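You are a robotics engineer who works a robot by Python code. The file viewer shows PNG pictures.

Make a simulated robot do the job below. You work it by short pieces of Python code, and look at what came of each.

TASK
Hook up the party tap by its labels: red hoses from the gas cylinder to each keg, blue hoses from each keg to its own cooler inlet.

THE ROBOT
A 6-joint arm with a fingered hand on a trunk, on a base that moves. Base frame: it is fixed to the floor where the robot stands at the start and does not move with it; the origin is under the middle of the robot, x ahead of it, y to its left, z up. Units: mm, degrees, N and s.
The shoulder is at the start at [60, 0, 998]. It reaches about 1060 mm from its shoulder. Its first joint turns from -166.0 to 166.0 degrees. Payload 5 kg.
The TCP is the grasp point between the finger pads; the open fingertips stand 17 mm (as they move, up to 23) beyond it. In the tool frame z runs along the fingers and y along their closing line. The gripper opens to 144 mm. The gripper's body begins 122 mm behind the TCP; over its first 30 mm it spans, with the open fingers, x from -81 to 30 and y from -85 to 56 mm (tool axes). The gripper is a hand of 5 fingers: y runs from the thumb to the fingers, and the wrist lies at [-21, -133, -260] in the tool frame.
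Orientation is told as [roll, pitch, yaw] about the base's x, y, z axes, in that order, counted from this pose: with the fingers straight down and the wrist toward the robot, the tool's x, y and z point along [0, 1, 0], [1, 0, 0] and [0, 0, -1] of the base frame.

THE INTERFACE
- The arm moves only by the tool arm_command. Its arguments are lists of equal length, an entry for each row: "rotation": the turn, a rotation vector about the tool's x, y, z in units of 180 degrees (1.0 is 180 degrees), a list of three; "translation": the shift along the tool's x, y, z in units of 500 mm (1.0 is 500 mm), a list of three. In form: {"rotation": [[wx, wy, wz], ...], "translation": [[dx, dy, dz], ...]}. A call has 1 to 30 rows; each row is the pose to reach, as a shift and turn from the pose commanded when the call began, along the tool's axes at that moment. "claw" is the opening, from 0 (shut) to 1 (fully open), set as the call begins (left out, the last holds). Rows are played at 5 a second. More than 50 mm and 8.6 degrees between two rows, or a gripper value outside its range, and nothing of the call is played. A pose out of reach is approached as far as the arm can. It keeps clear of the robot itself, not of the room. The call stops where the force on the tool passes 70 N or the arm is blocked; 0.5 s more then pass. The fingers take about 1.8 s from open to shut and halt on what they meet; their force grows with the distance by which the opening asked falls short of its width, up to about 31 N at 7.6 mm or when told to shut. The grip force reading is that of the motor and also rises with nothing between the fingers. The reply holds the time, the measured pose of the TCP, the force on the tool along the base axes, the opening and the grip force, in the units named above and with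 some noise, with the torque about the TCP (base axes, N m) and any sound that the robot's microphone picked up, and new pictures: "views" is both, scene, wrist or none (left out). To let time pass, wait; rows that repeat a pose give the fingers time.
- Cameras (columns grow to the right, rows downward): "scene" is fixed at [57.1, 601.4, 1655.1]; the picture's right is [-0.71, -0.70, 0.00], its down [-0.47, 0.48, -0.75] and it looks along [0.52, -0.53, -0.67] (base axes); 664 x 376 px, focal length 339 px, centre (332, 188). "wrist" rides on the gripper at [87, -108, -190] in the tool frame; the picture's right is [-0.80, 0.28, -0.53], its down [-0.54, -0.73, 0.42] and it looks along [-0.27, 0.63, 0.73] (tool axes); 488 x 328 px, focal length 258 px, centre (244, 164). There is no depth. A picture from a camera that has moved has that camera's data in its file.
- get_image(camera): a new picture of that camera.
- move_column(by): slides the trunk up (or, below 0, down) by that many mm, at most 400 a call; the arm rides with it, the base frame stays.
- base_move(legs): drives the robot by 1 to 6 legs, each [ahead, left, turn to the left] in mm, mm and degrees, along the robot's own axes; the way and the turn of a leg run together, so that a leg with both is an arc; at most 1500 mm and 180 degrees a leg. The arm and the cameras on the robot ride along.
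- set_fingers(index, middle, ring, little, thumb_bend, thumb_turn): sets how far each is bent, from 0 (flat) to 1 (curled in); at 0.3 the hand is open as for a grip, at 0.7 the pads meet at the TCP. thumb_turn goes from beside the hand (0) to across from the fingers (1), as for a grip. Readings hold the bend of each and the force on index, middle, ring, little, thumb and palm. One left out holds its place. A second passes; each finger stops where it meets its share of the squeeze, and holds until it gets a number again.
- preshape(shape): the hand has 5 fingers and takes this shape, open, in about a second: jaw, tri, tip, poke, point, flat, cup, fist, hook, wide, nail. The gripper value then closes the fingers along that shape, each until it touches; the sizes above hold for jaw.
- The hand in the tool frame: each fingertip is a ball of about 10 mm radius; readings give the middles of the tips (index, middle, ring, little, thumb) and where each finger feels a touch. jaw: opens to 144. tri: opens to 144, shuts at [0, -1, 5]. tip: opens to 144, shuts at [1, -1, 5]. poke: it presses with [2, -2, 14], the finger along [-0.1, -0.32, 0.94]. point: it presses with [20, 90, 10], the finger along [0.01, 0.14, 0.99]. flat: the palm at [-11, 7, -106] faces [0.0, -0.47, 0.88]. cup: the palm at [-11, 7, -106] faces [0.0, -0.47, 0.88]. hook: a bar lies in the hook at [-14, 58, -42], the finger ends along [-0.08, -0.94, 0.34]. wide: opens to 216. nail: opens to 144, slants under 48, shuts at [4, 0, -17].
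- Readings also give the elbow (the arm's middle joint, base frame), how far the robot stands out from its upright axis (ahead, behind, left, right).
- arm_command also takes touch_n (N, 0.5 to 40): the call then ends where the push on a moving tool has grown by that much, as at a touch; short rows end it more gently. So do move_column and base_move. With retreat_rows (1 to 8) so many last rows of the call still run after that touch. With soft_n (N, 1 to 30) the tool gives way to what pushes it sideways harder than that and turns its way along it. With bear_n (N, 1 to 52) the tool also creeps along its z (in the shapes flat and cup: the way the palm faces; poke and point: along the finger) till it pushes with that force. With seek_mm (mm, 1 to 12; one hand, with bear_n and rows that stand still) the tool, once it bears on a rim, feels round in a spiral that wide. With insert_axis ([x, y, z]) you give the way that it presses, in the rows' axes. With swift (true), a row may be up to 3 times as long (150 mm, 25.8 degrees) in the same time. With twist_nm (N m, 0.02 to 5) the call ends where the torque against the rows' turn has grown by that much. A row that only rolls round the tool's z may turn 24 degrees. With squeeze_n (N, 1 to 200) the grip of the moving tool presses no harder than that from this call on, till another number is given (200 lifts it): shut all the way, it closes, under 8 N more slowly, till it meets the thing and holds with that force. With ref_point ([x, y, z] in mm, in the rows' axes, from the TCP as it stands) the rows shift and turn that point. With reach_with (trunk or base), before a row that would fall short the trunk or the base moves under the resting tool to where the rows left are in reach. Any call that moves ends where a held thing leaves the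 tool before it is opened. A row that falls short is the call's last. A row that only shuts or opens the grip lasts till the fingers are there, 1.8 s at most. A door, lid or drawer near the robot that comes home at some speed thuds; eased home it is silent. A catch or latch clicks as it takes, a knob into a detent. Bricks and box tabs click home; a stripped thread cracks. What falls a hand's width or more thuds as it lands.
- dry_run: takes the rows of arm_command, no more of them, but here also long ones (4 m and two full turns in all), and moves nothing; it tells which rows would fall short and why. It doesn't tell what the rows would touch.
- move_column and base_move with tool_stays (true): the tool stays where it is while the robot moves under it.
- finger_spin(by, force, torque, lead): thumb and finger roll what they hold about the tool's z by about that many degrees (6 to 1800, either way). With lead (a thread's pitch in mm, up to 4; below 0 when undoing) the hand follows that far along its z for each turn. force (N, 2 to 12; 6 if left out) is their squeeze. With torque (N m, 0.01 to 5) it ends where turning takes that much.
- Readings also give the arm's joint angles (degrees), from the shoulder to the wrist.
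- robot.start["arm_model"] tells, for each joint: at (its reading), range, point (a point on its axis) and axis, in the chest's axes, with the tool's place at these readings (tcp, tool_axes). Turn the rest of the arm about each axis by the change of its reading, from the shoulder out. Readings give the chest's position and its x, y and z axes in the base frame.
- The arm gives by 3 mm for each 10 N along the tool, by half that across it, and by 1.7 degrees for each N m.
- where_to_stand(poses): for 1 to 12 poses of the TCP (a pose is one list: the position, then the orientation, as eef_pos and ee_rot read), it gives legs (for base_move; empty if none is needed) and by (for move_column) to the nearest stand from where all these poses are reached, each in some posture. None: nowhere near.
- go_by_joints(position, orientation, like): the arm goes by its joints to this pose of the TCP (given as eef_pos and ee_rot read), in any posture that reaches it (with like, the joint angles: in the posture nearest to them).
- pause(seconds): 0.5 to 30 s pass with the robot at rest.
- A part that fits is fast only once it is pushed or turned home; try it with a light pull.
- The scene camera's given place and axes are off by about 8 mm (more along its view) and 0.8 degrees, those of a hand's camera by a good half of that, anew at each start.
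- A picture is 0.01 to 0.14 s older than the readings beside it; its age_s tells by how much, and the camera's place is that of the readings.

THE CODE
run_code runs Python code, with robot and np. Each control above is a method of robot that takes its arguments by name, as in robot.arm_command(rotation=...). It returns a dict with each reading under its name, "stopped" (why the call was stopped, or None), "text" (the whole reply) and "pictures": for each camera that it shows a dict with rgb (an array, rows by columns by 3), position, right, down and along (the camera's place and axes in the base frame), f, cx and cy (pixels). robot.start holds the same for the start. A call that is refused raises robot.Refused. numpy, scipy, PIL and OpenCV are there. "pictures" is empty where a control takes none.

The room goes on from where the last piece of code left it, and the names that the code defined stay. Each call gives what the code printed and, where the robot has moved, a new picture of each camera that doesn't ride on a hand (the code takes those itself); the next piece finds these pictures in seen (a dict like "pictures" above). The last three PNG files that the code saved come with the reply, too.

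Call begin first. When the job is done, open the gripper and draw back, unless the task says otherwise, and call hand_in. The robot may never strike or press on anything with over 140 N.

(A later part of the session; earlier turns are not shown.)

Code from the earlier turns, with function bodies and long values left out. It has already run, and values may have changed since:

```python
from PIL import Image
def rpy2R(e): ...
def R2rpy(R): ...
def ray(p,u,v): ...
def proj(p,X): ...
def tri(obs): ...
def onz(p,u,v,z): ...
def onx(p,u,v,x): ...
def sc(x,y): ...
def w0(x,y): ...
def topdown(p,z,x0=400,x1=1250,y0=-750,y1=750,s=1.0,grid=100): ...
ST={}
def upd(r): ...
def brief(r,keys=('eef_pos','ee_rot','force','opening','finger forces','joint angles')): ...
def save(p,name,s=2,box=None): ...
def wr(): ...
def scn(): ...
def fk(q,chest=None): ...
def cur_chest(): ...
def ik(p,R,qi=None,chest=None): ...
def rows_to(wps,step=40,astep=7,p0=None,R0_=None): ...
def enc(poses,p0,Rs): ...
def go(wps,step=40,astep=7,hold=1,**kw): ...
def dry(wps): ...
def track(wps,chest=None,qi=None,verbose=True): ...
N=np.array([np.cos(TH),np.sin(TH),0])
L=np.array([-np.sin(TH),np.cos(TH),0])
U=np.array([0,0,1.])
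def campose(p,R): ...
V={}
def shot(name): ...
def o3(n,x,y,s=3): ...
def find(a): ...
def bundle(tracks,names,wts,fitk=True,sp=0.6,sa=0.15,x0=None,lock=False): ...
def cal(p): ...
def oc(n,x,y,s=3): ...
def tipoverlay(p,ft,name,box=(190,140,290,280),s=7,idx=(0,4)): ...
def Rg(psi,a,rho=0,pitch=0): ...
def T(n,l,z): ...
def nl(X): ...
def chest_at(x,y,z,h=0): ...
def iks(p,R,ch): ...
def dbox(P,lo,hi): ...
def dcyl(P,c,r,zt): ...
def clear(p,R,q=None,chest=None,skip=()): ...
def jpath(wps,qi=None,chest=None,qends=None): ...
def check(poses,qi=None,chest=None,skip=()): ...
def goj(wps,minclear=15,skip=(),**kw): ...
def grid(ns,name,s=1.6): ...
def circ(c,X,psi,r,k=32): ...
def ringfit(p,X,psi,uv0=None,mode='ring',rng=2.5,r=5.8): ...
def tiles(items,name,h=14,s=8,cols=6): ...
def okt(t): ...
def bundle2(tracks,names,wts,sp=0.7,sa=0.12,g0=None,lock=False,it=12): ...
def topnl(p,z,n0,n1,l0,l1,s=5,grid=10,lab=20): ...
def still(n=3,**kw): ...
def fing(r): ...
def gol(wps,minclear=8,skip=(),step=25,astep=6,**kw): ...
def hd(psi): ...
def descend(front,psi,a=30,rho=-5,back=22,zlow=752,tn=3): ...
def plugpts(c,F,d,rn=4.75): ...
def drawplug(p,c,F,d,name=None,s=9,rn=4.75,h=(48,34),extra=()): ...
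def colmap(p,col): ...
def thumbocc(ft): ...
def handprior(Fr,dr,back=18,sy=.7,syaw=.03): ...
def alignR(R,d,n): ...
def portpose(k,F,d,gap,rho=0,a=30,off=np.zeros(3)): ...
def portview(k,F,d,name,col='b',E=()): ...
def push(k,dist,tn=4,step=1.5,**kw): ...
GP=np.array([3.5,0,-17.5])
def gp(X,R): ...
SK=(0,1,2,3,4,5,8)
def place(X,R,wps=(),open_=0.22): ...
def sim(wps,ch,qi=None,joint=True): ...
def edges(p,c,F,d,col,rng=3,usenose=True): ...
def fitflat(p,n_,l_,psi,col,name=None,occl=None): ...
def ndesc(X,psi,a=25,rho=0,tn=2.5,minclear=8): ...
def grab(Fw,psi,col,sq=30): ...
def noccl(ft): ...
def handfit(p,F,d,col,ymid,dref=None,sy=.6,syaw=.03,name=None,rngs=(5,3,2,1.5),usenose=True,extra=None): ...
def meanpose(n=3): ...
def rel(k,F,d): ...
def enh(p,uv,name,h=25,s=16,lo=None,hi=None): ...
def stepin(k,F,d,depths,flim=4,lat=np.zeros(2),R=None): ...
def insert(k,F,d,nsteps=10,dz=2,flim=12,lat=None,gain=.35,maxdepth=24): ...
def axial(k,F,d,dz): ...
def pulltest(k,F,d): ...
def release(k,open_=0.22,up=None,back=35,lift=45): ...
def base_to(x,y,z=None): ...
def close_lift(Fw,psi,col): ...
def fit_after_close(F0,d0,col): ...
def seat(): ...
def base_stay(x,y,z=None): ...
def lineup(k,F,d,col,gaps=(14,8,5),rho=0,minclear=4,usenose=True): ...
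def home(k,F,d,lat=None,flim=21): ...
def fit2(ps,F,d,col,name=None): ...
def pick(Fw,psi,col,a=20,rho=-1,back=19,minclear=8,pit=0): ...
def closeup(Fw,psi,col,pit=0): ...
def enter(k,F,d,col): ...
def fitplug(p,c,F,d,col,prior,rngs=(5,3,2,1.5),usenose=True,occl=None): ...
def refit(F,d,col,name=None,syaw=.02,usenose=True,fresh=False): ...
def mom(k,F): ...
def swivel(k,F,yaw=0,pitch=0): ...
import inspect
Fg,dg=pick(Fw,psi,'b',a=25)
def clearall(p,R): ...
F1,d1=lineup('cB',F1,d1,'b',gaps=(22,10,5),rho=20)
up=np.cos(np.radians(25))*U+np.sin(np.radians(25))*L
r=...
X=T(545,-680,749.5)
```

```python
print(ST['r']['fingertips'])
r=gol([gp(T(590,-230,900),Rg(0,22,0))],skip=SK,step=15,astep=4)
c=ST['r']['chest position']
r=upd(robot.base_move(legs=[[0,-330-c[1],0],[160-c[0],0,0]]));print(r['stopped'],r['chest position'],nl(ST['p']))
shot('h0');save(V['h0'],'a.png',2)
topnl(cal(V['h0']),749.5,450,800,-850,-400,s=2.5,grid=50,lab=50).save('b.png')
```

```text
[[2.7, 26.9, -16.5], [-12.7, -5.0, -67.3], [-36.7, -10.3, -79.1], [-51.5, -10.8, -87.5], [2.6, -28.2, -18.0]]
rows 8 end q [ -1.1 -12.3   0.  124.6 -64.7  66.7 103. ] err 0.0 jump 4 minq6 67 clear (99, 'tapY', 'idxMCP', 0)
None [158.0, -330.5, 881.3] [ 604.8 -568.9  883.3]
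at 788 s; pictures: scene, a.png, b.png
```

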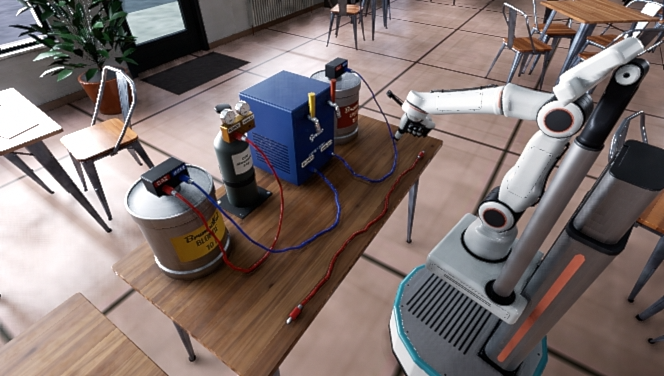

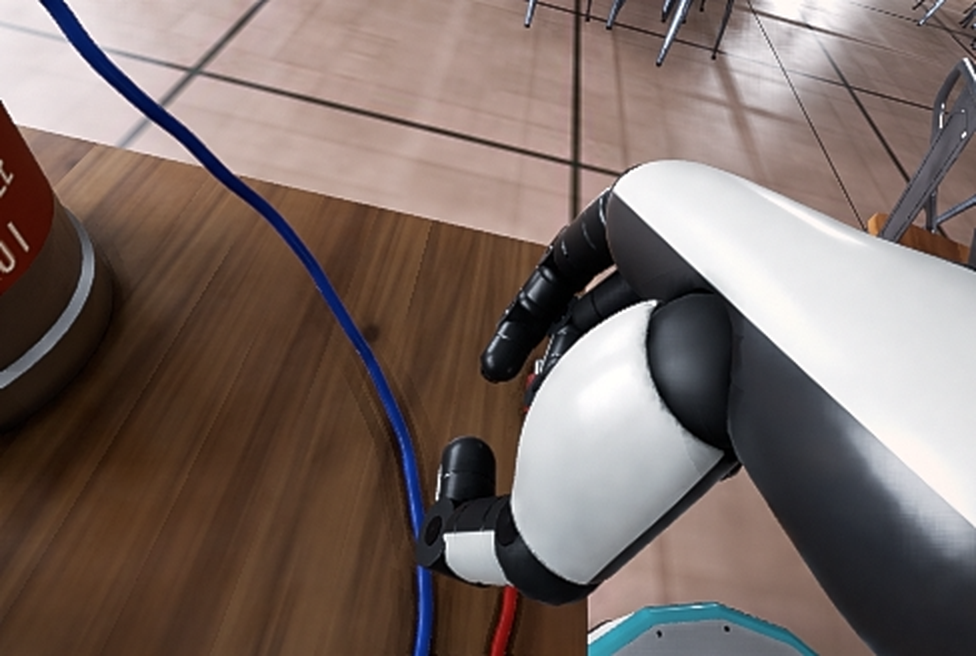

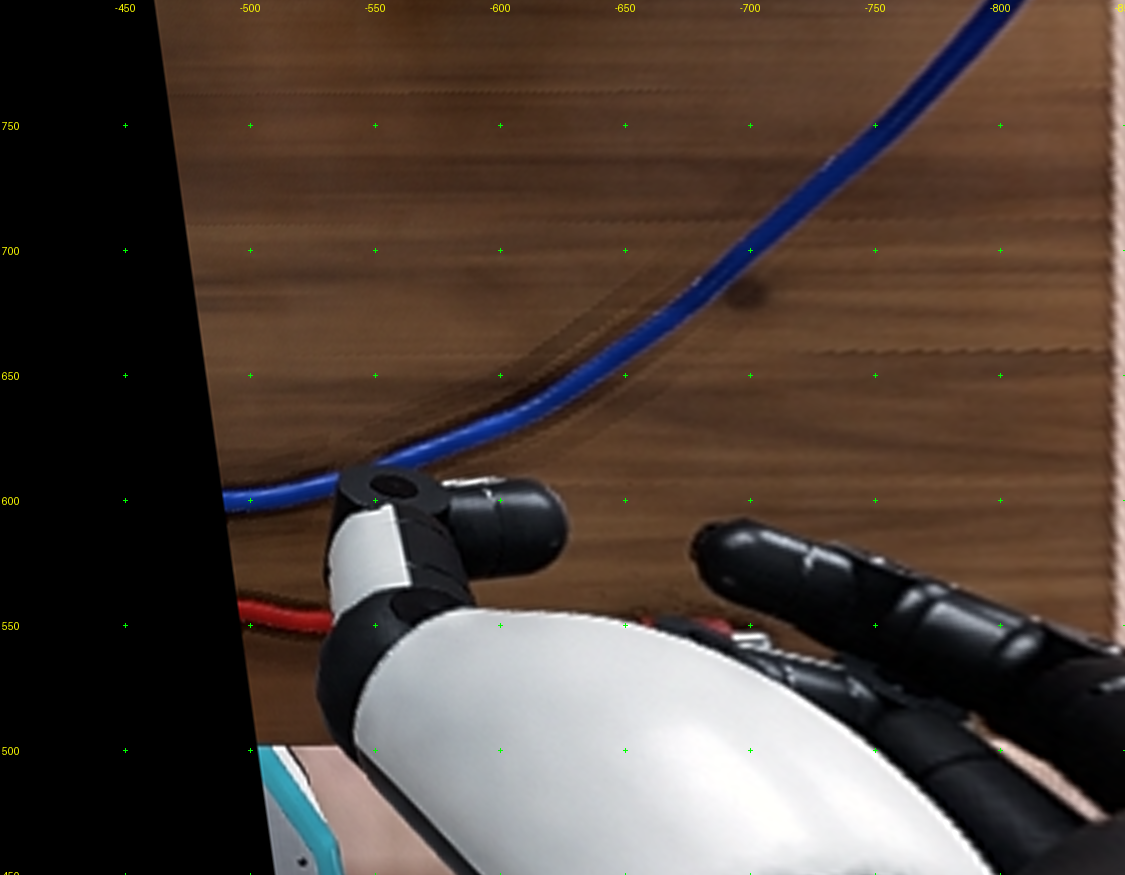

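```python
r=gol([gp(T(545,-610,850),Rg(-40,22,0)),gp(T(543,-645,812),Rg(-82,22,0))],skip=SK,step=15,astep=5,touch_n=8);print(r['stopped'])
shot('h1');save(V['h1'],'a.png',2)
topnl(cal(V['h1']),749.5,480,680,-760,-580,s=5).save('b.png')
```

```text
rows 18 end q [  8.3  22.8   0.   96.3 -65.6 115.5 139. ] err 0.0 jump 3 minq6 70 clear (105, 'tapR', 'wrist', 14)
None
at 794 s; pictures: scene, a.png, b.png
```

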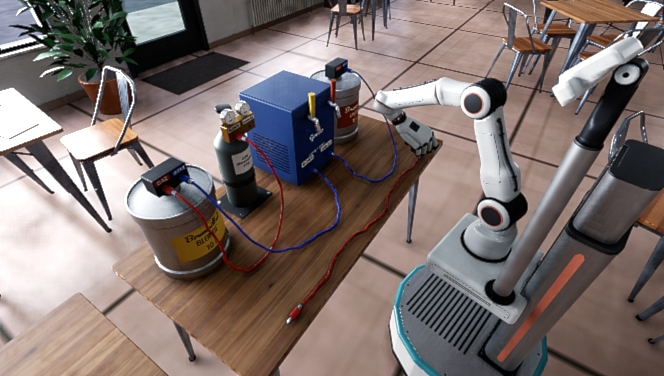

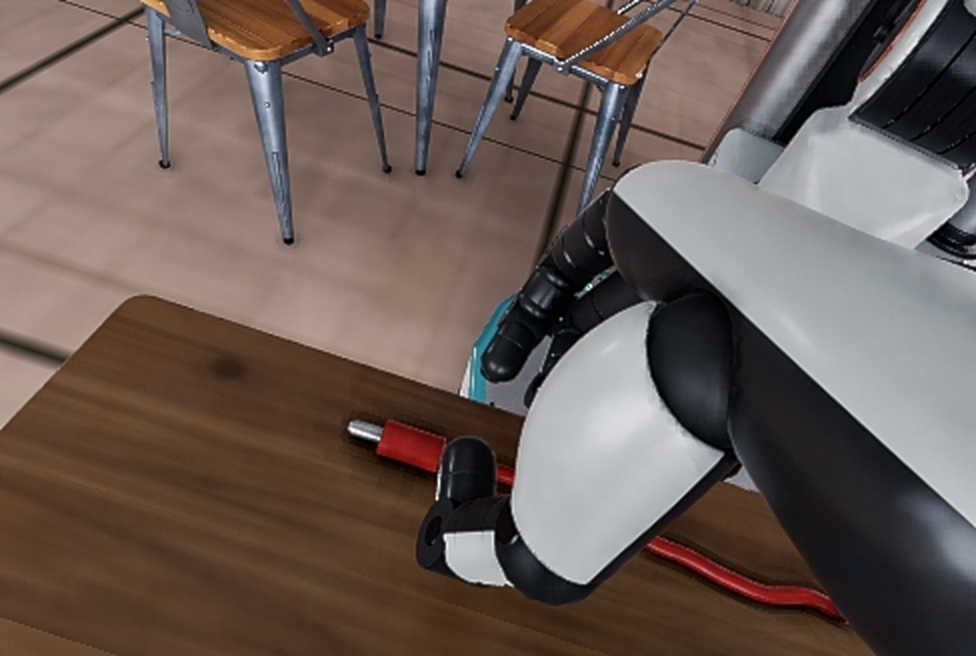

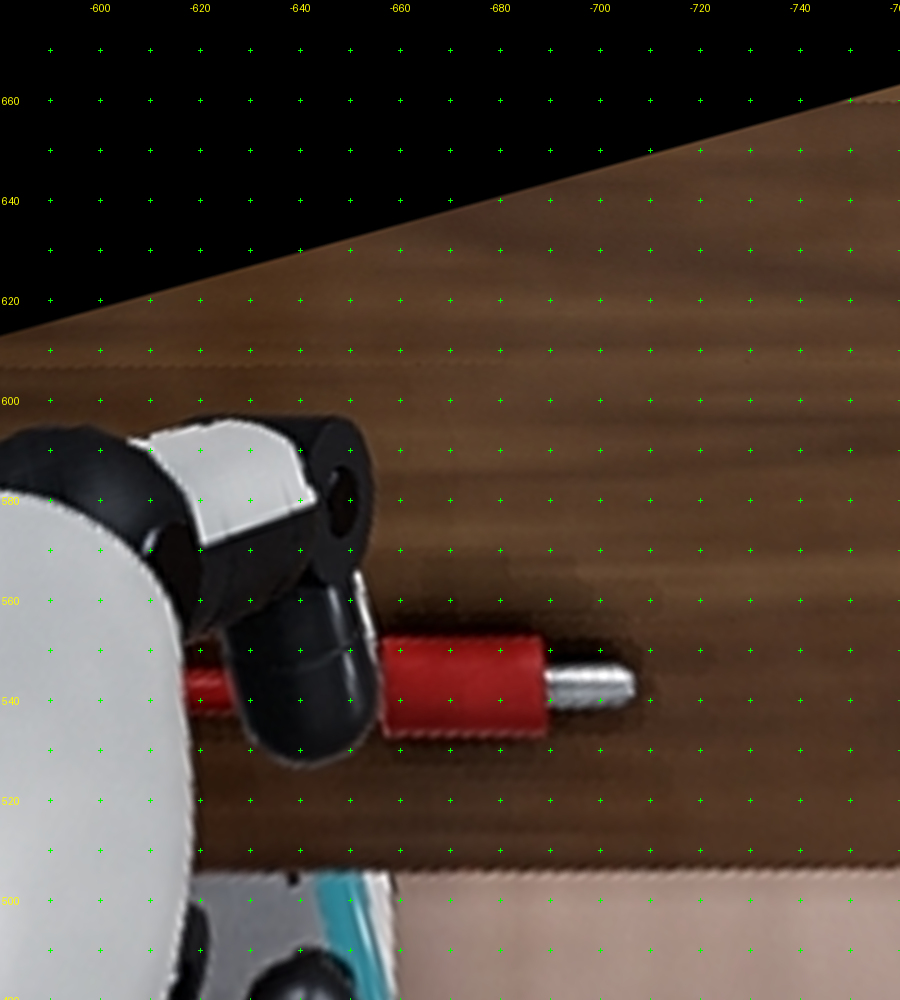

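```python
Fw,psi=fitflat(V['h1'],543,-689,-80,'r',name='b.png')
Fg,dg=pick(Fw,psi,'r',a=23)
print(Fg,dg)
for rho in (0,5,10):
    print(rho);q=sim([portpose('kRG',Fg,dg,90,rho,22),portpose('kRG',Fg,dg,-19,rho,22)],chest_at(158,-330,1010),joint=False)
```

```text
front [ 542.9 -688.3  749.5] psi -80.6 91
rows 4 end q [ 10.5  25.7   0.   97.  -63.2 108.4 144.1] err 0.0 jump 2 minq6 108 clear (71, 'table', 'litMCP', 3)
rows 4 end q [ 10.5  28.2   0.   98.3 -61.1 103.8 148.1] err 0.0 jump 1 minq6 104 clear (39, 'table', 'litMCP', 3)
tips [2.7, 26.9, -16.5] [2.6, -28.2, -18.0] touch [[-2.8, 18.7, -6.8], None, None, None, None] F [1.5, 0.0, 0.0, 0.1, 0.1, 0.0] open 32.7 sound None
at [ 543.3 -669.1  752.9] want [ 543.1 -669.3  746. ] stopped in row 13: the force on the tool changed by as much as was asked; the commanded pose now lies on the row's line, as far along as the tool got
tips [2.7, 26.9, -16.5] [2.6, -28.2, -18.0] touch [[-3.9, 18.8, -7.8], None, None, None, None] F [2.5, 0.0, 0.0, 0.1, 0.1, 0.0] open 31.6 sound None
[0.22, -0.66, 2.0] [ 542.8 -669.1  752.9]
tips [4.5, 13.9, -15.6] [3.5, -17.9, -18.5] touch [[4.3, 7.2, -13.9], None, None, None, [2.8, -10.3, -14.4]] F [11.6, 0.0, 0.0, 0.1, 11.6, 0.1] open 9.7 sound None
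expected [19.9 -0.9 -7. ] [91.8 -3.4 39.6]
F [21.3 -3.6 -6.2] d [91.4 -8.5 39.6] tilt 23.4 yaw -4.9 at grip [  3.9  -2.  -13.7] tip [37.7 -5.1  0.9] 58
rows 3 end q [ 10.3  25.7   0.   97.3 -63.3 108.2 144.5] err 0.0 jump 1 minq6 106 clear (53, 'table', 'litMCP', 0)
tips [4.5, 13.9, -15.6] [3.5, -17.9, -18.5] touch [[2.8, 6.9, -14.2], None, None, None, [3.4, -10.6, -15.2]] F [10.9, 0.0, 0.0, 0.0, 10.9, 0.0] open 9.7 sound None
[21.3 -3.6 -6.2] [ 0.9 -0.1  0.4]
0
rows 5 end q [ -1.2  39.7   0.   53.8 -61.1  78.1  81.3] err 0.0 jump 8 minq6 69 clear (45, 'cplR', 'idxMCP', 4)
5
rows 5 end q [ -2.8  39.    0.   56.7 -67.   77.   85.4] err 0.0 jump 7 minq6 69 clear (46, 'cplR', 'thenar', 4)
10
rows 5 end q [ -4.3  38.6   0.   59.3 -73.2  76.5  89.4] err 0.0 jump 7 minq6 69 clear (46, 'cplR', 'thenar', 4)
at 805 s; pictures: scene, b.png, a.png
```

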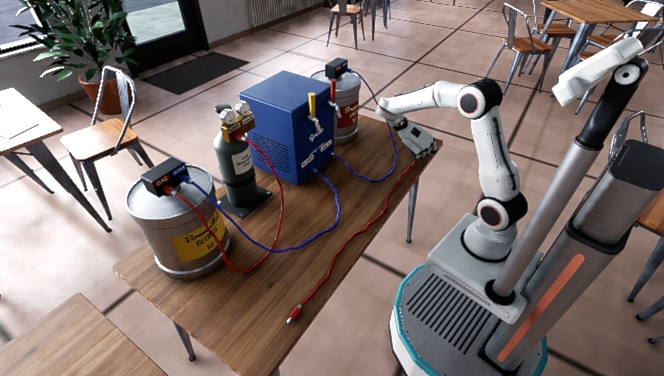

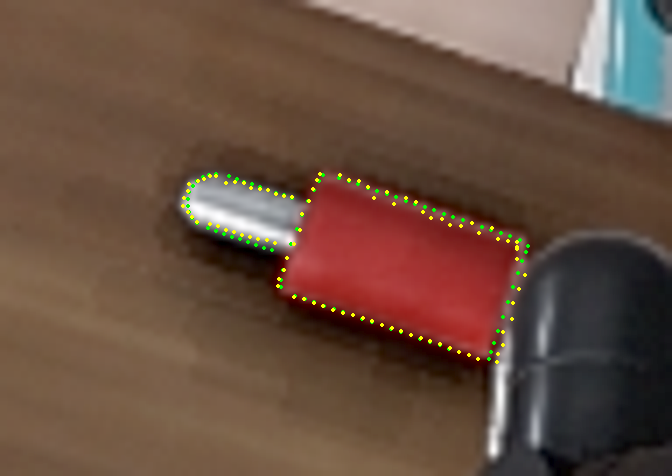

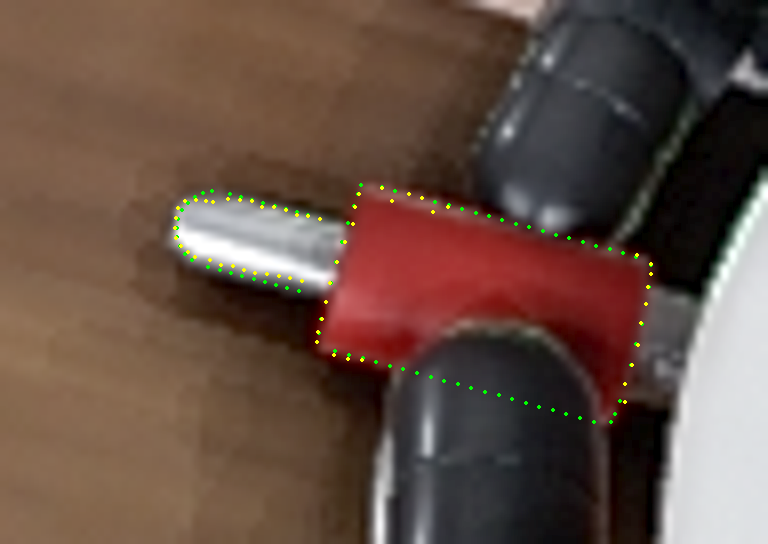

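```python
r=gol([gp(T(565,-630,815),Rg(-72,23,0))],skip=SK,step=10,astep=3);fing(r)
r=upd(robot.move_column(by=120));print(r['stopped'],r['chest position'],nl(ST['p']));fing(r)
r=gol([gp(T(620,-585,985),Rg(-35,23,0)),gp(T(700,-580,1065),Rg(5,23,3))],skip=SK,step=12,astep=3,hold=3);fing(r);print(r['force'])
F1,d1=refit(Fg,dg,'r','a.png',fresh=True)
save(V['i2'],'b.png',2)
```

```text
rows 6 end q [  4.1  21.    0.   98.7 -67.  111.  137.8] err 0.0 jump 1 minq6 108 clear (75, 'table', 'litMCP', 0)
tips [4.1, 12.5, -16.1] [3.6, -19.4, -18.4] touch [[2.5, 5.9, -14.3], None, None, None, [3.0, -10.9, -15.0]] F [13.9, 0.0, 0.0, 0.1, 14.5, 0.0] open 9.7 sound None
None [159.0, -330.9, 1000.6] [ 566.6 -634.5  917. ]
tips [4.1, 12.5, -16.1] [3.6, -19.4, -18.4] touch [[3.0, 7.2, -14.6], None, None, None, [3.3, -11.4, -14.7]] F [13.6, 0.0, 0.0, 0.0, 14.4, 0.1] open 9.7 sound None
rows 27 end q [ -1.8  -0.2   0.  107.3 -65.9  67.4  96.7] err 0.0 jump 2 minq6 67 clear (73, 'tapR', 'wrist', 3)
tips [3.9, 11.5, -15.4] [4.8, -17.2, -18.6] touch [[4.6, 5.5, -14.2], None, None, None, [3.0, -11.1, -14.2]] F [11.3, 0.1, 0.0, 0.0, 11.5, 0.1] open 7.6 sound None
[0.5, 0.7, -1.5]
priors y -2.6 yaw 1.5 F [19.5 -2.  -6.2] d [82.9  2.8 55.9] tilt 34.0 yaw 1.6 at grip [  3.8  -2.6 -16.8] tip [34.4 -1.5  3.9] 47
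at 815 s; pictures: scene, a.png, b.png
```

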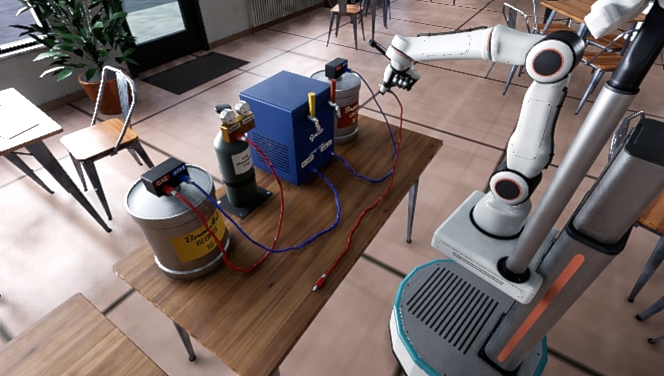

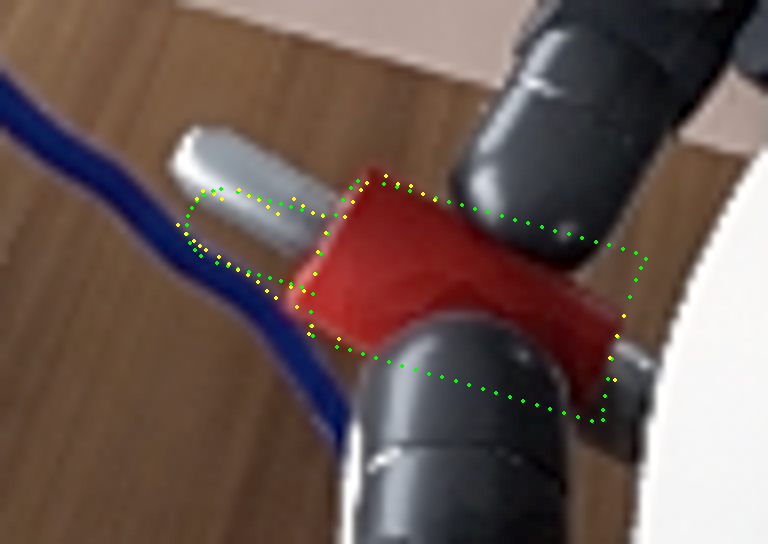

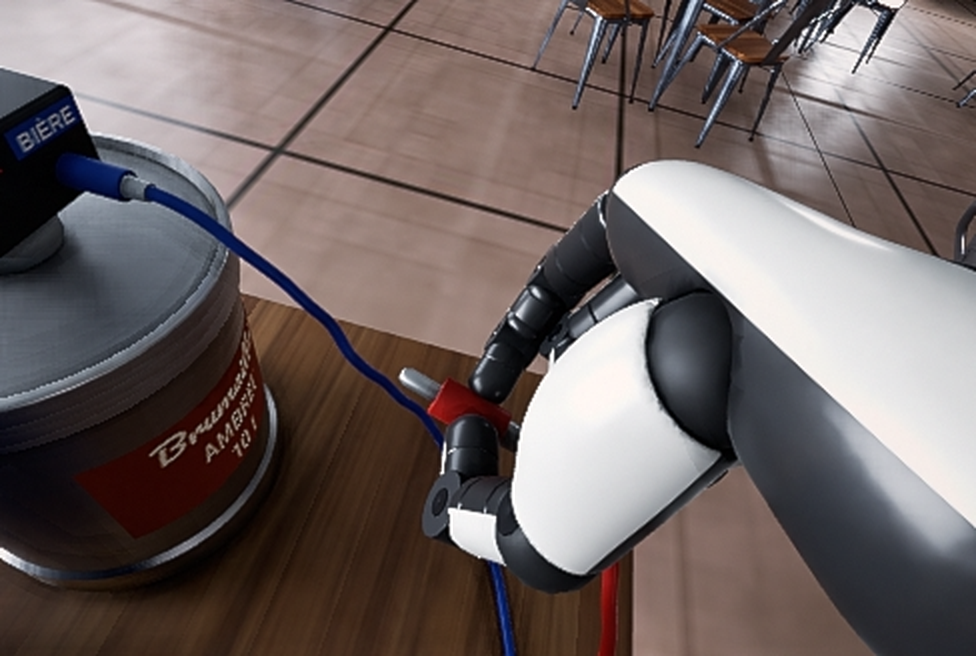

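```python
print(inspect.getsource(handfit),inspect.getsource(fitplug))
ims=[]
for t in (10,0,-10,-20):
    d0=np.array([np.cos(np.radians(t)),0.0,np.sin(np.radians(t))]);F0=np.array([4,-2.6,-13.])+17*d0
    F_,d_=handfit(V['i2'],F0,d0,'r',-2.6,dref=np.array([1,.0,0]),sy=.5,syaw=.05,name='t.png');ims.append(np.array(Image.open('t.png').resize((576,408))))
Image.fromarray(np.vstack([np.hstack(ims[:2]),np.hstack(ims[2:])])).save('a.png')
```

```text
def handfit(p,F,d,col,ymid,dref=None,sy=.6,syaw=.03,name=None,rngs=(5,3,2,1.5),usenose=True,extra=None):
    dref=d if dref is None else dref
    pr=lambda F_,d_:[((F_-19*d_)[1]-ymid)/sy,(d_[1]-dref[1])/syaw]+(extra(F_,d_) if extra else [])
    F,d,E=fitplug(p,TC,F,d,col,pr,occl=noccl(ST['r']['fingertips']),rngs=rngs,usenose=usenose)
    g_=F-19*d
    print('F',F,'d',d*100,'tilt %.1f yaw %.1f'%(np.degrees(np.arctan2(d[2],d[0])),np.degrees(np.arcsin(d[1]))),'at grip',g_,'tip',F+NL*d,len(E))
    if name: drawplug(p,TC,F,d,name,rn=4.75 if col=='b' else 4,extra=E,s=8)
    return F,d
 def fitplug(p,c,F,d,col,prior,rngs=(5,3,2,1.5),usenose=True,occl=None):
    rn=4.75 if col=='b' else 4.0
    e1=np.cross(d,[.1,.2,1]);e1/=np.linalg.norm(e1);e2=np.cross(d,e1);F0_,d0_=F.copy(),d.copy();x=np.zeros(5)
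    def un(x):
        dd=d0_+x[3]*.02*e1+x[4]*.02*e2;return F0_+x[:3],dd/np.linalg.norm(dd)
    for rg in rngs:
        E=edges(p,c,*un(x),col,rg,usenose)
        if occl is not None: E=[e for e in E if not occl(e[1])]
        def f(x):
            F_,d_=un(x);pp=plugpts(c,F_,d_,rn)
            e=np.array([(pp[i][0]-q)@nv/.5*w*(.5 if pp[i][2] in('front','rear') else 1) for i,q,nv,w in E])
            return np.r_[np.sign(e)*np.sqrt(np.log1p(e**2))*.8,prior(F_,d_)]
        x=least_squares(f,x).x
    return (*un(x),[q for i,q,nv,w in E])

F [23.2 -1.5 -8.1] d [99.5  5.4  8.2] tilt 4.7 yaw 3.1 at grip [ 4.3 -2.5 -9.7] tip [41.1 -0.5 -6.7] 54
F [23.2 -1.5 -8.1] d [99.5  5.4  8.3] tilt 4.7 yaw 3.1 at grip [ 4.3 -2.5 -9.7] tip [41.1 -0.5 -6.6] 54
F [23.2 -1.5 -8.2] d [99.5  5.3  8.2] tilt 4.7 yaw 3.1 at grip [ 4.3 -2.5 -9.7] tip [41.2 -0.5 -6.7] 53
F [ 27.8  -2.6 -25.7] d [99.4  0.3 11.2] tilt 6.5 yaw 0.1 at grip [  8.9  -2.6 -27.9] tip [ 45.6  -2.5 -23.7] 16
at 815 s; pictures: t.png, a.png
```

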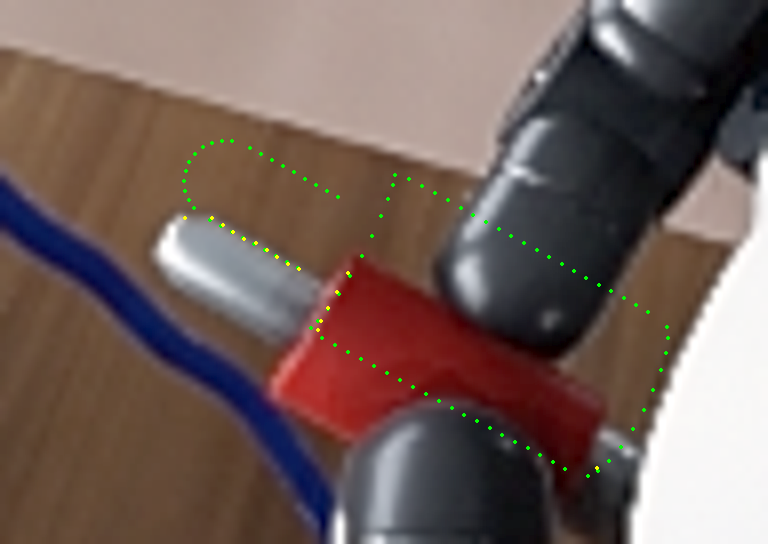

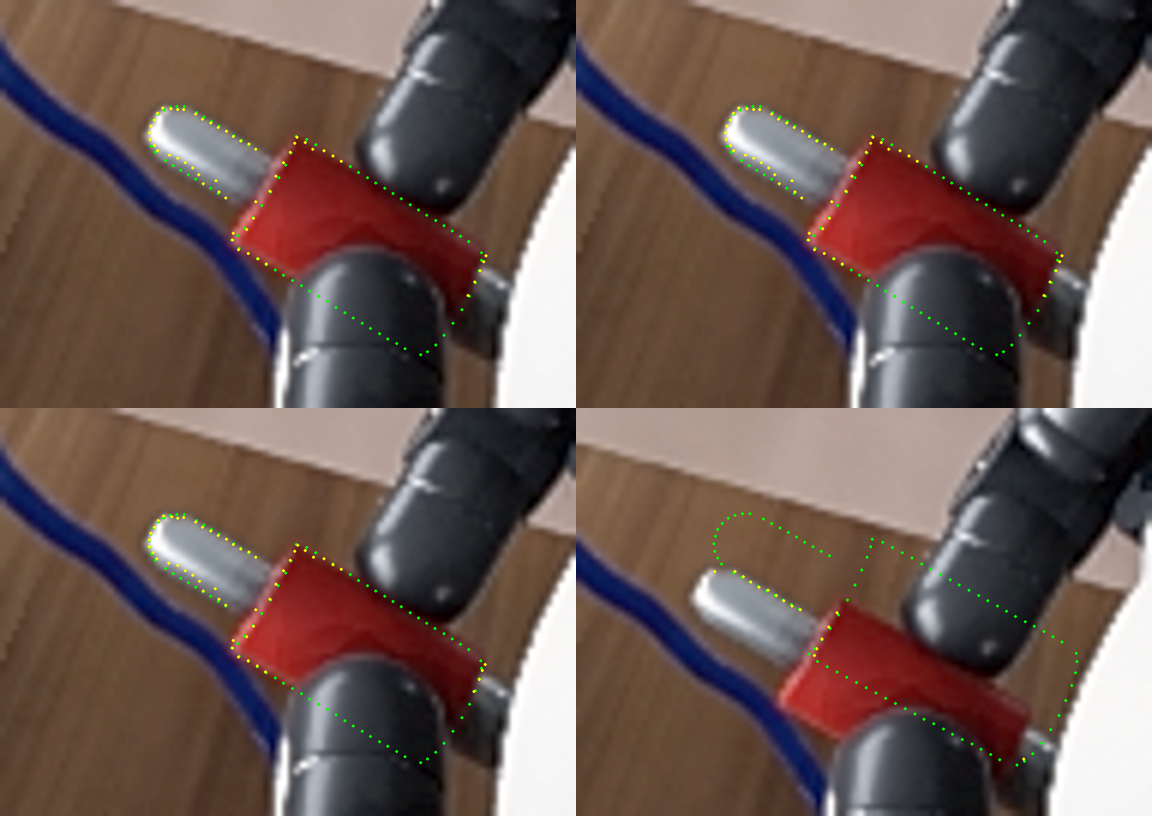

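```python
r=gol([gp(T(640,-600,985),Rg(-30,23,0)),gp(T(585,-680,860),Rg(-60,20,0)),gp(T(595,-750,785),Rg(-58,16,0))],skip=SK,step=10,astep=3,hold=2);fing(r)
r=gol([gp(T(597,-757,748),Rg(-58,16,0))],skip=SK,step=2.5,touch_n=2.5,hold=0);fing(r);print(nl(ST['p']+ST['R']@GP))
save(shot('w'),'a.png',2)
```

```text
rows 39 end q [ 15.7  38.4   0.   93.  -63.1  84.2 133.9] err 0.0 jump 2 minq6 69 clear (86, 'tapR', 'wrist', 17)
tips [3.9, 11.5, -15.4] [3.6, -17.9, -17.7] touch [[4.2, 5.0, -13.0], None, None, None, [1.8, -10.2, -11.9]] F [10.9, 0.0, 0.0, 0.0, 11.1, 0.0] open 7.0 sound None
rows 4 end q [ 16.2  42.6   0.   91.9 -62.9  80.8 137. ] err 0.0 jump 1 minq6 81 clear (52, 'table', 'litMCP', 3)
tips [3.9, 11.5, -15.4] [3.2, -18.6, -17.8] touch [[3.2, 5.7, -12.6], None, None, None, [1.0, -9.9, -11.5]] F [15.4, 0.1, 0.0, 0.0, 15.9, 0.0] open 7.4 sound None
[ 597.1 -755.2  754.4]
at 828 s; pictures: scene, a.png
```

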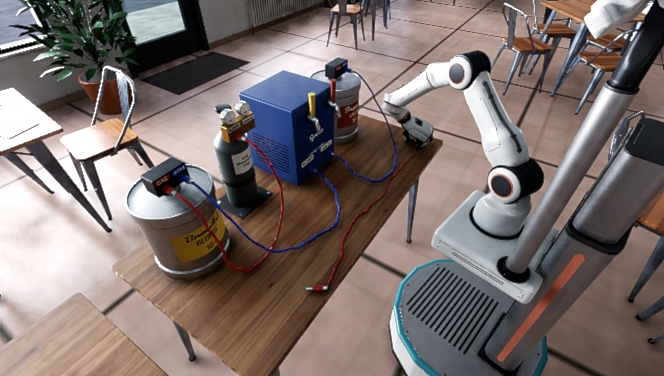

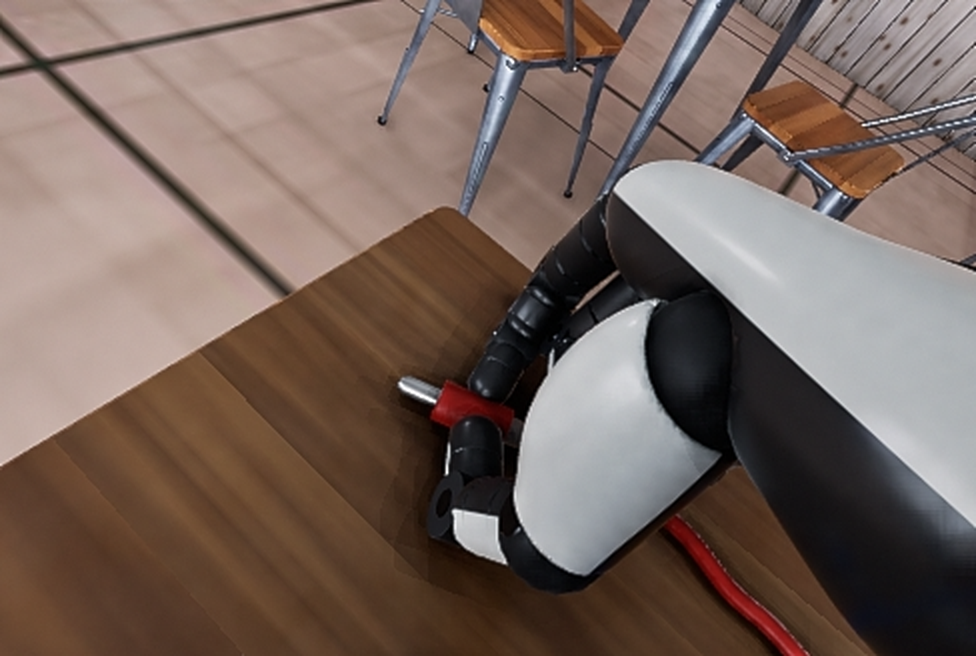

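```python
r=still(5,claw=.22);fing(r)
r=gol([(ST['p']+U*30,ST['R']),(ST['p']+U*60-25*hd(-58),ST['R'])],skip=SK,step=10)
shot('h1');save(V['h1'],'a.png',2)
topnl(cal(V['h1']),749.5,500,700,-850,-650,s=5).save('b.png')
topnl(scn(),749.5,450,950,-880,480,s=1.1,grid=100,lab=100).save('c.png')
```

```text
tips [3.0, 26.6, -15.5] [3.3, -27.3, -17.7] touch None F [0.1, 0.1, 0.0, 0.0, 0.1, 0.0] open 32.3 sound None
rows 7 end q [ 14.4  33.8   0.   95.8 -63.   86.9 132.3] err 0.0 jump 1 minq6 83 clear (69, 'table', 'litMCP', 0)
at 832 s; pictures: scene, a.png, b.png, c.png
```

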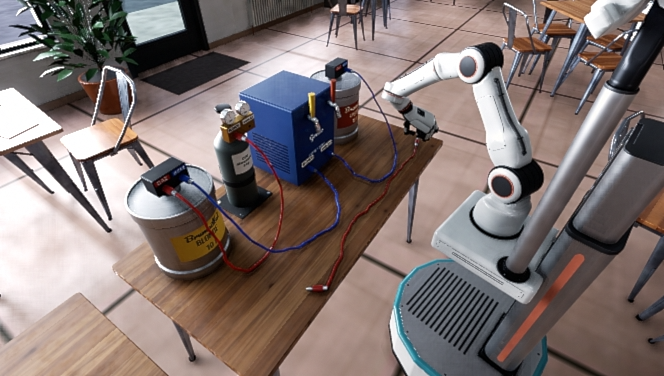

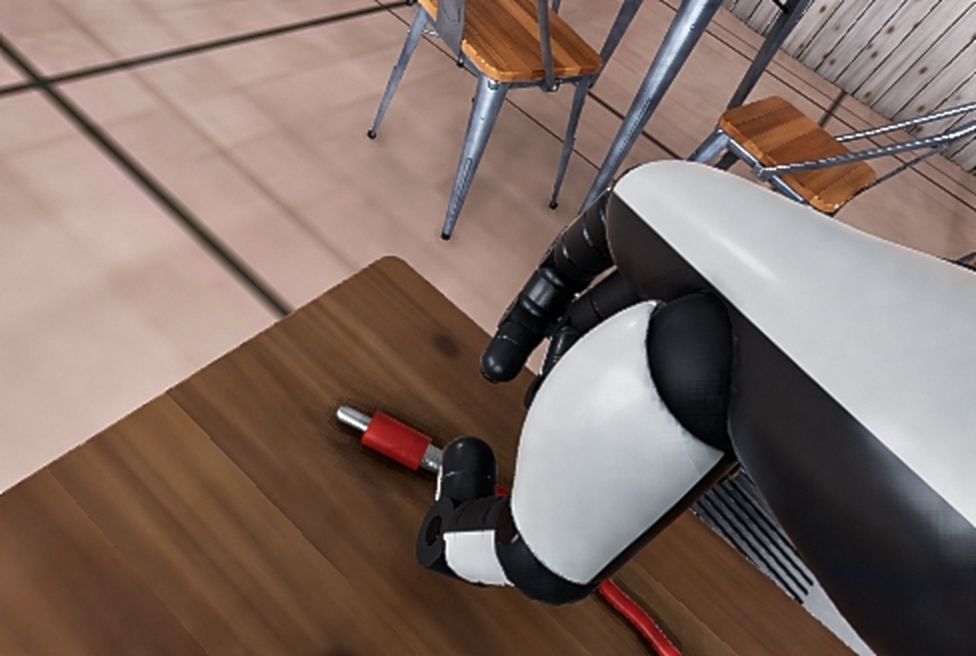

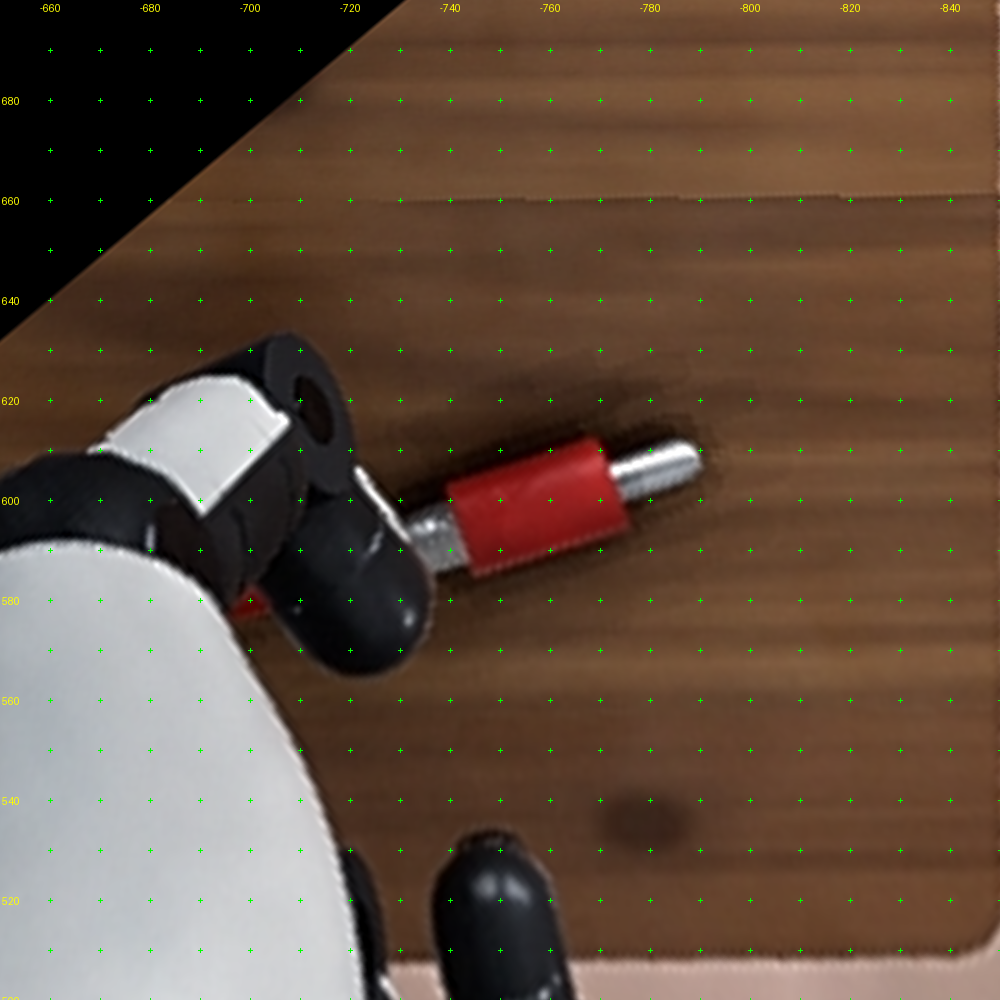

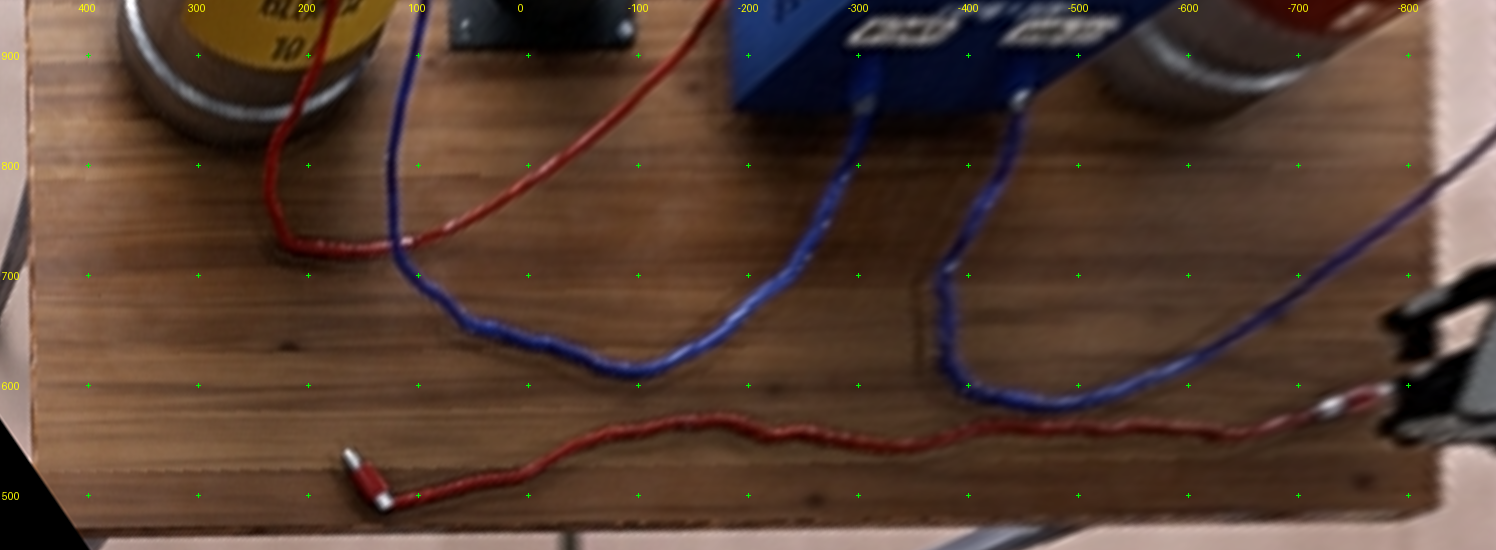

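```python
Fw,psi=fitflat(V['h1'],603,-772,-62,'r')
r=ndesc(Fw-20*hd(psi),psi-1,a=20,rho=2)
for i in range(2): r=seat()
print(r['touch'])
```

```text
front [ 603.5 -772.3  749.5] psi -62.7 91
rows 4 end q [ 14.5  42.1   0.   89.6 -65.8  88.9 139.6] err 0.0 jump 2 minq6 87 clear (77, 'table', 'litMCP', 3)
rows 4 end q [ 14.5  45.3   0.   89.3 -65.3  86.  142.7] err 0.0 jump 1 minq6 86 clear (45, 'table', 'litMCP', 3)
tips [3.0, 26.6, -15.5] [3.3, -27.3, -17.7] touch [None, None, None, None, [-3.7, -29.8, -6.3]] F [0.1, 0.0, 0.0, 0.0, 2.0, 0.0] open 32.1 sound None
at [ 598.8 -753.6  753.3] want [ 597.6 -753.2  746. ] stopped in row 13: the force on the tool changed by as much as was asked; the commanded pose now lies on the row's line, as far along as the tool got
tips [3.0, 26.6, -15.5] [3.3, -27.3, -17.7] touch [None, None, None, None, [-3.8, -29.0, -6.9]] F [0.0, 0.0, 0.0, 0.0, 5.1, 0.0] open 32.0 sound None
[0.14, 1.13, 4.94] [ 599.1 -754.1  753.2]
tips [3.0, 26.6, -15.5] [3.3, -27.3, -17.7] touch [None, None, None, None, [-4.4, -28.4, -9.0]] F [0.1, 0.1, 0.1, 0.1, 6.6, 0.0] open 32.0 sound None
[-0.44, 1.18, 6.75] [ 599.  -753.8  752.9]
[None, None, None, None, [-4.4, -28.4, -9.0]]
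at 840 s; pictures: scene
```

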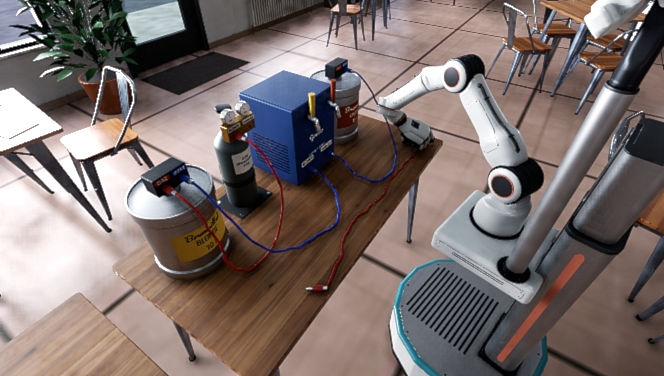

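```python
X=Fw-20*hd(psi);X[2]=753.5
r=go([gp(X,Rg(psi-1,20,.8))],step=1,hold=3);fing(r);print(r['mean force'],nl(ST['p']+ST['R']@GP))
r=still(10,claw=0,squeeze_n=2.5);fing(r);print(r['mean force'])
for i in range(4):
    r=seat()
    if r['mean force'][2]>6: break
r=still(6,claw=0,squeeze_n=30);fing(r);print(r['mean force'],nl(ST['p']+ST['R']@GP))
shot('gr');F0=ST['R'].T@(Fw-ST['p']);d0=ST['R'].T@hd(psi);print(F0,d0)
Fg,dg=fit_after_close(F0,d0,'r')
```

```text
tips [3.0, 26.6, -15.5] [2.9, -27.7, -18.5] touch [None, None, None, None, [-2.4, -19.6, -5.6]] F [0.1, 0.0, 0.1, 0.0, 4.1, 0.0] open 32.1 sound None
[0.8, 0.39, 4.22] [ 597.9 -753.8  753. ]
tips [3.9, 14.4, -16.1] [3.5, -21.0, -17.7] touch [[3.7, 5.5, -14.1], None, None, None, [1.2, -14.7, -11.9]] F [2.8, 0.0, 0.1, 0.0, 5.0, 0.0] open 12.1 sound None
[0.56, 0.12, 2.8]
tips [3.9, 14.4, -16.1] [4.1, -20.0, -18.2] touch [[3.8, 5.9, -12.8], None, None, None, [0.0, -14.8, -11.9]] F [3.9, 0.0, 0.0, 0.0, 6.6, 0.1] open 12.1 sound None
[0.3, -0.3, 4.52] [ 597.4 -753.1  751.8]
tips [3.9, 14.4, -16.1] [4.1, -20.0, -18.2] touch [[2.0, 5.7, -12.5], None, None, None, [-0.4, -15.1, -10.6]] F [4.7, 0.0, 0.0, 0.0, 7.7, 0.1] open 12.1 sound None
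[0.41, 0.32, 6.94] [ 597.3 -753.2  751.7]
tips [5.4, 13.2, -15.4] [3.1, -17.7, -19.4] touch [[4.0, 7.1, -15.5], None, None, None, [2.4, -12.0, -16.9]] F [26.8, 0.0, 0.0, 0.0, 30.1, 0.0] open 10.8 sound None
[1.03, -0.13, 4.93] [ 597.7 -752.2  750.6]
[22.7  0.  -9.2] [ 0.9 -0.   0.3]
F [23.5 -3.5 -9. ] d [93.6 -6.2 34.8] tilt 20.4 yaw -3.5 at grip [  5.7  -2.4 -15.6] tip [40.3 -4.7 -2.7] 56
at 847 s; pictures: scene, a.png
```

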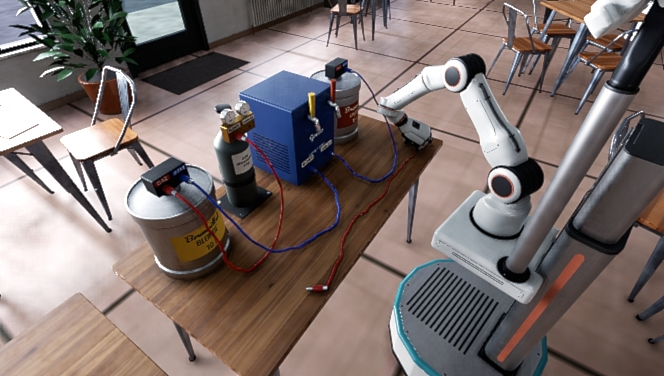

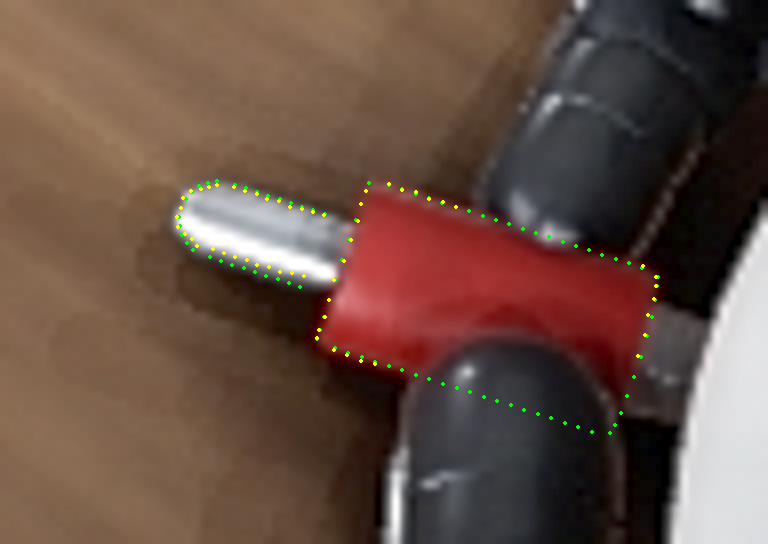

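```python
r=gol([(ST['p']+U*25,ST['R'])],skip=SK,step=5,minclear=0);fing(r)
r=gol([gp(T(590,-690,860),Rg(-62,20,0))],skip=SK,step=10,astep=3);fing(r)
F1,d1=refit(Fg,dg,'r',fresh=True)
assert r['opening']>9
r=gol([gp(T(635,-600,985),Rg(-32,20,0)),gp(T(700,-580,1065),Rg(5,20,3))],skip=SK,step=10,astep=3,hold=3);fing(r);print(r['force'])
F1,d1=refit(F1,d1,'r','a.png',fresh=True)
```

```text
rows 3 end q [ 14.6  41.7   0.   90.4 -65.   87.4 140.7] err 0.0 jump 1 minq6 86 clear (57, 'table', 'litMCP', 0)
tips [4.5, 12.9, -15.1] [3.2, -18.5, -18.0] touch [[3.7, 5.9, -13.0], None, None, None, [2.7, -10.9, -15.8]] F [11.2, 0.0, 0.0, 0.0, 11.7, 0.1] open 9.0 sound None
rows 11 end q [  9.3  28.6   0.   97.9 -64.6  94.2 136.7] err 0.0 jump 1 minq6 87 clear (80, 'table', 'litMCP', 0)
tips [4.5, 12.9, -15.1] [3.2, -18.5, -18.0] touch [[3.8, 6.3, -14.1], None, None, None, [3.1, -11.8, -16.2]] F [11.3, 0.0, 0.0, 0.0, 11.4, 0.0] open 9.0 sound None
priors y -2.5 yaw -2.2 F [23.1 -3.1 -6.3] d [94.3 -3.5 33.2] tilt 19.4 yaw -2.0 at grip [  5.2  -2.4 -12.6] tip [40.  -3.7 -0.4] 57
Traceback (most recent call last):
  File "code132", line 4, in <module>
    assert r['opening']>9
           ^^^^^^^^^^^^^^
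AssertionError
at 851 s; pictures: scene
```

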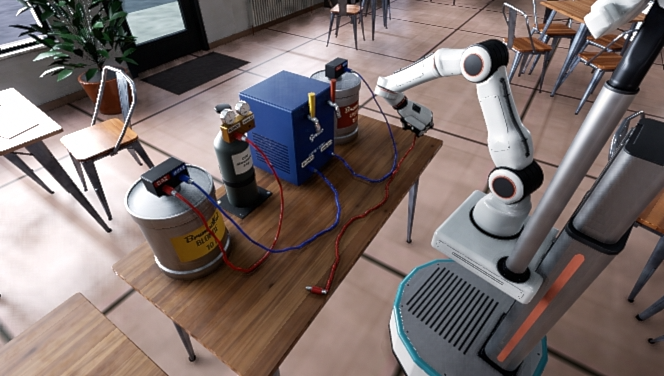

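```python
Ft=np.array([23.,-2.5,-12]);dt=np.array([np.cos(.1),0,np.sin(.1)])
for rho in (0,8):
    sim([portpose('kRG',Ft,dt,90,rho,8),portpose('kRG',Ft,dt,-19,rho,8)],chest_at(158,-330,1000),joint=False)
r=gol([gp(T(597,-750,775),Rg(-63,18,0))],skip=SK,step=10,astep=3,hold=2)
r=gol([gp(T(598,-754,748),Rg(-63,18,0))],skip=SK,step=2.5,touch_n=2.5,hold=0);fing(r);print(nl(ST['p']+ST['R']@GP))
r=still(5,claw=.22);fing(r)
r=gol([(ST['p']+U*30,ST['R']),gp(T(592,-740,805),Rg(-63,10,0))],skip=SK,step=10,astep=3)
shot('h1');topnl(cal(V['h1']),749.5,500,700,-850,-650,s=5).save('b.png')
```

```text
rows 5 end q [ -1.2  61.3   0.   11.8 -71.8 111.2  40.5] err 10.7 jump 21 minq6 93 clear (33, 'cplR', 'idxMCP', 4)
rows 5 end q [ -3.8  62.7   0.   11.8 -79.9 110.9  42.1] err 4.1 jump 21 minq6 91 clear (37, 'cplR', 'thenar', 4)
rows 11 end q [ 15.3  41.    0.   90.7 -63.1  86.4 138.3] err 0.0 jump 1 minq6 86 clear (76, 'table', 'litMCP', 10)
rows 3 end q [ 15.6  44.    0.   89.9 -62.8  84.  140.5] err 0.0 jump 1 minq6 84 clear (49, 'table', 'litMCP', 2)
tips [4.5, 12.9, -15.1] [3.9, -18.4, -18.7] touch [[3.7, 5.7, -14.0], None, None, None, [4.3, -11.1, -15.3]] F [15.6, 0.0, 0.0, 0.1, 16.2, 0.0] open 9.0 sound None
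[ 598.4 -753.1  752.5]
tips [3.5, 25.6, -16.0] [3.3, -27.4, -18.3] touch [[-4.1, 19.1, -7.1], None, None, None, [-3.1, -17.9, -6.8]] F [0.6, 0.1, 0.0, 0.1, 0.4, 0.0] open 30.8 sound None
rows 6 end q [ 16.8  38.9   0.   87.3 -60.1  94.3 124.6] err 0.0 jump 4 minq6 85 clear (63, 'table', 'litMCP', 0)
at 861 s; pictures: scene, b.png
```

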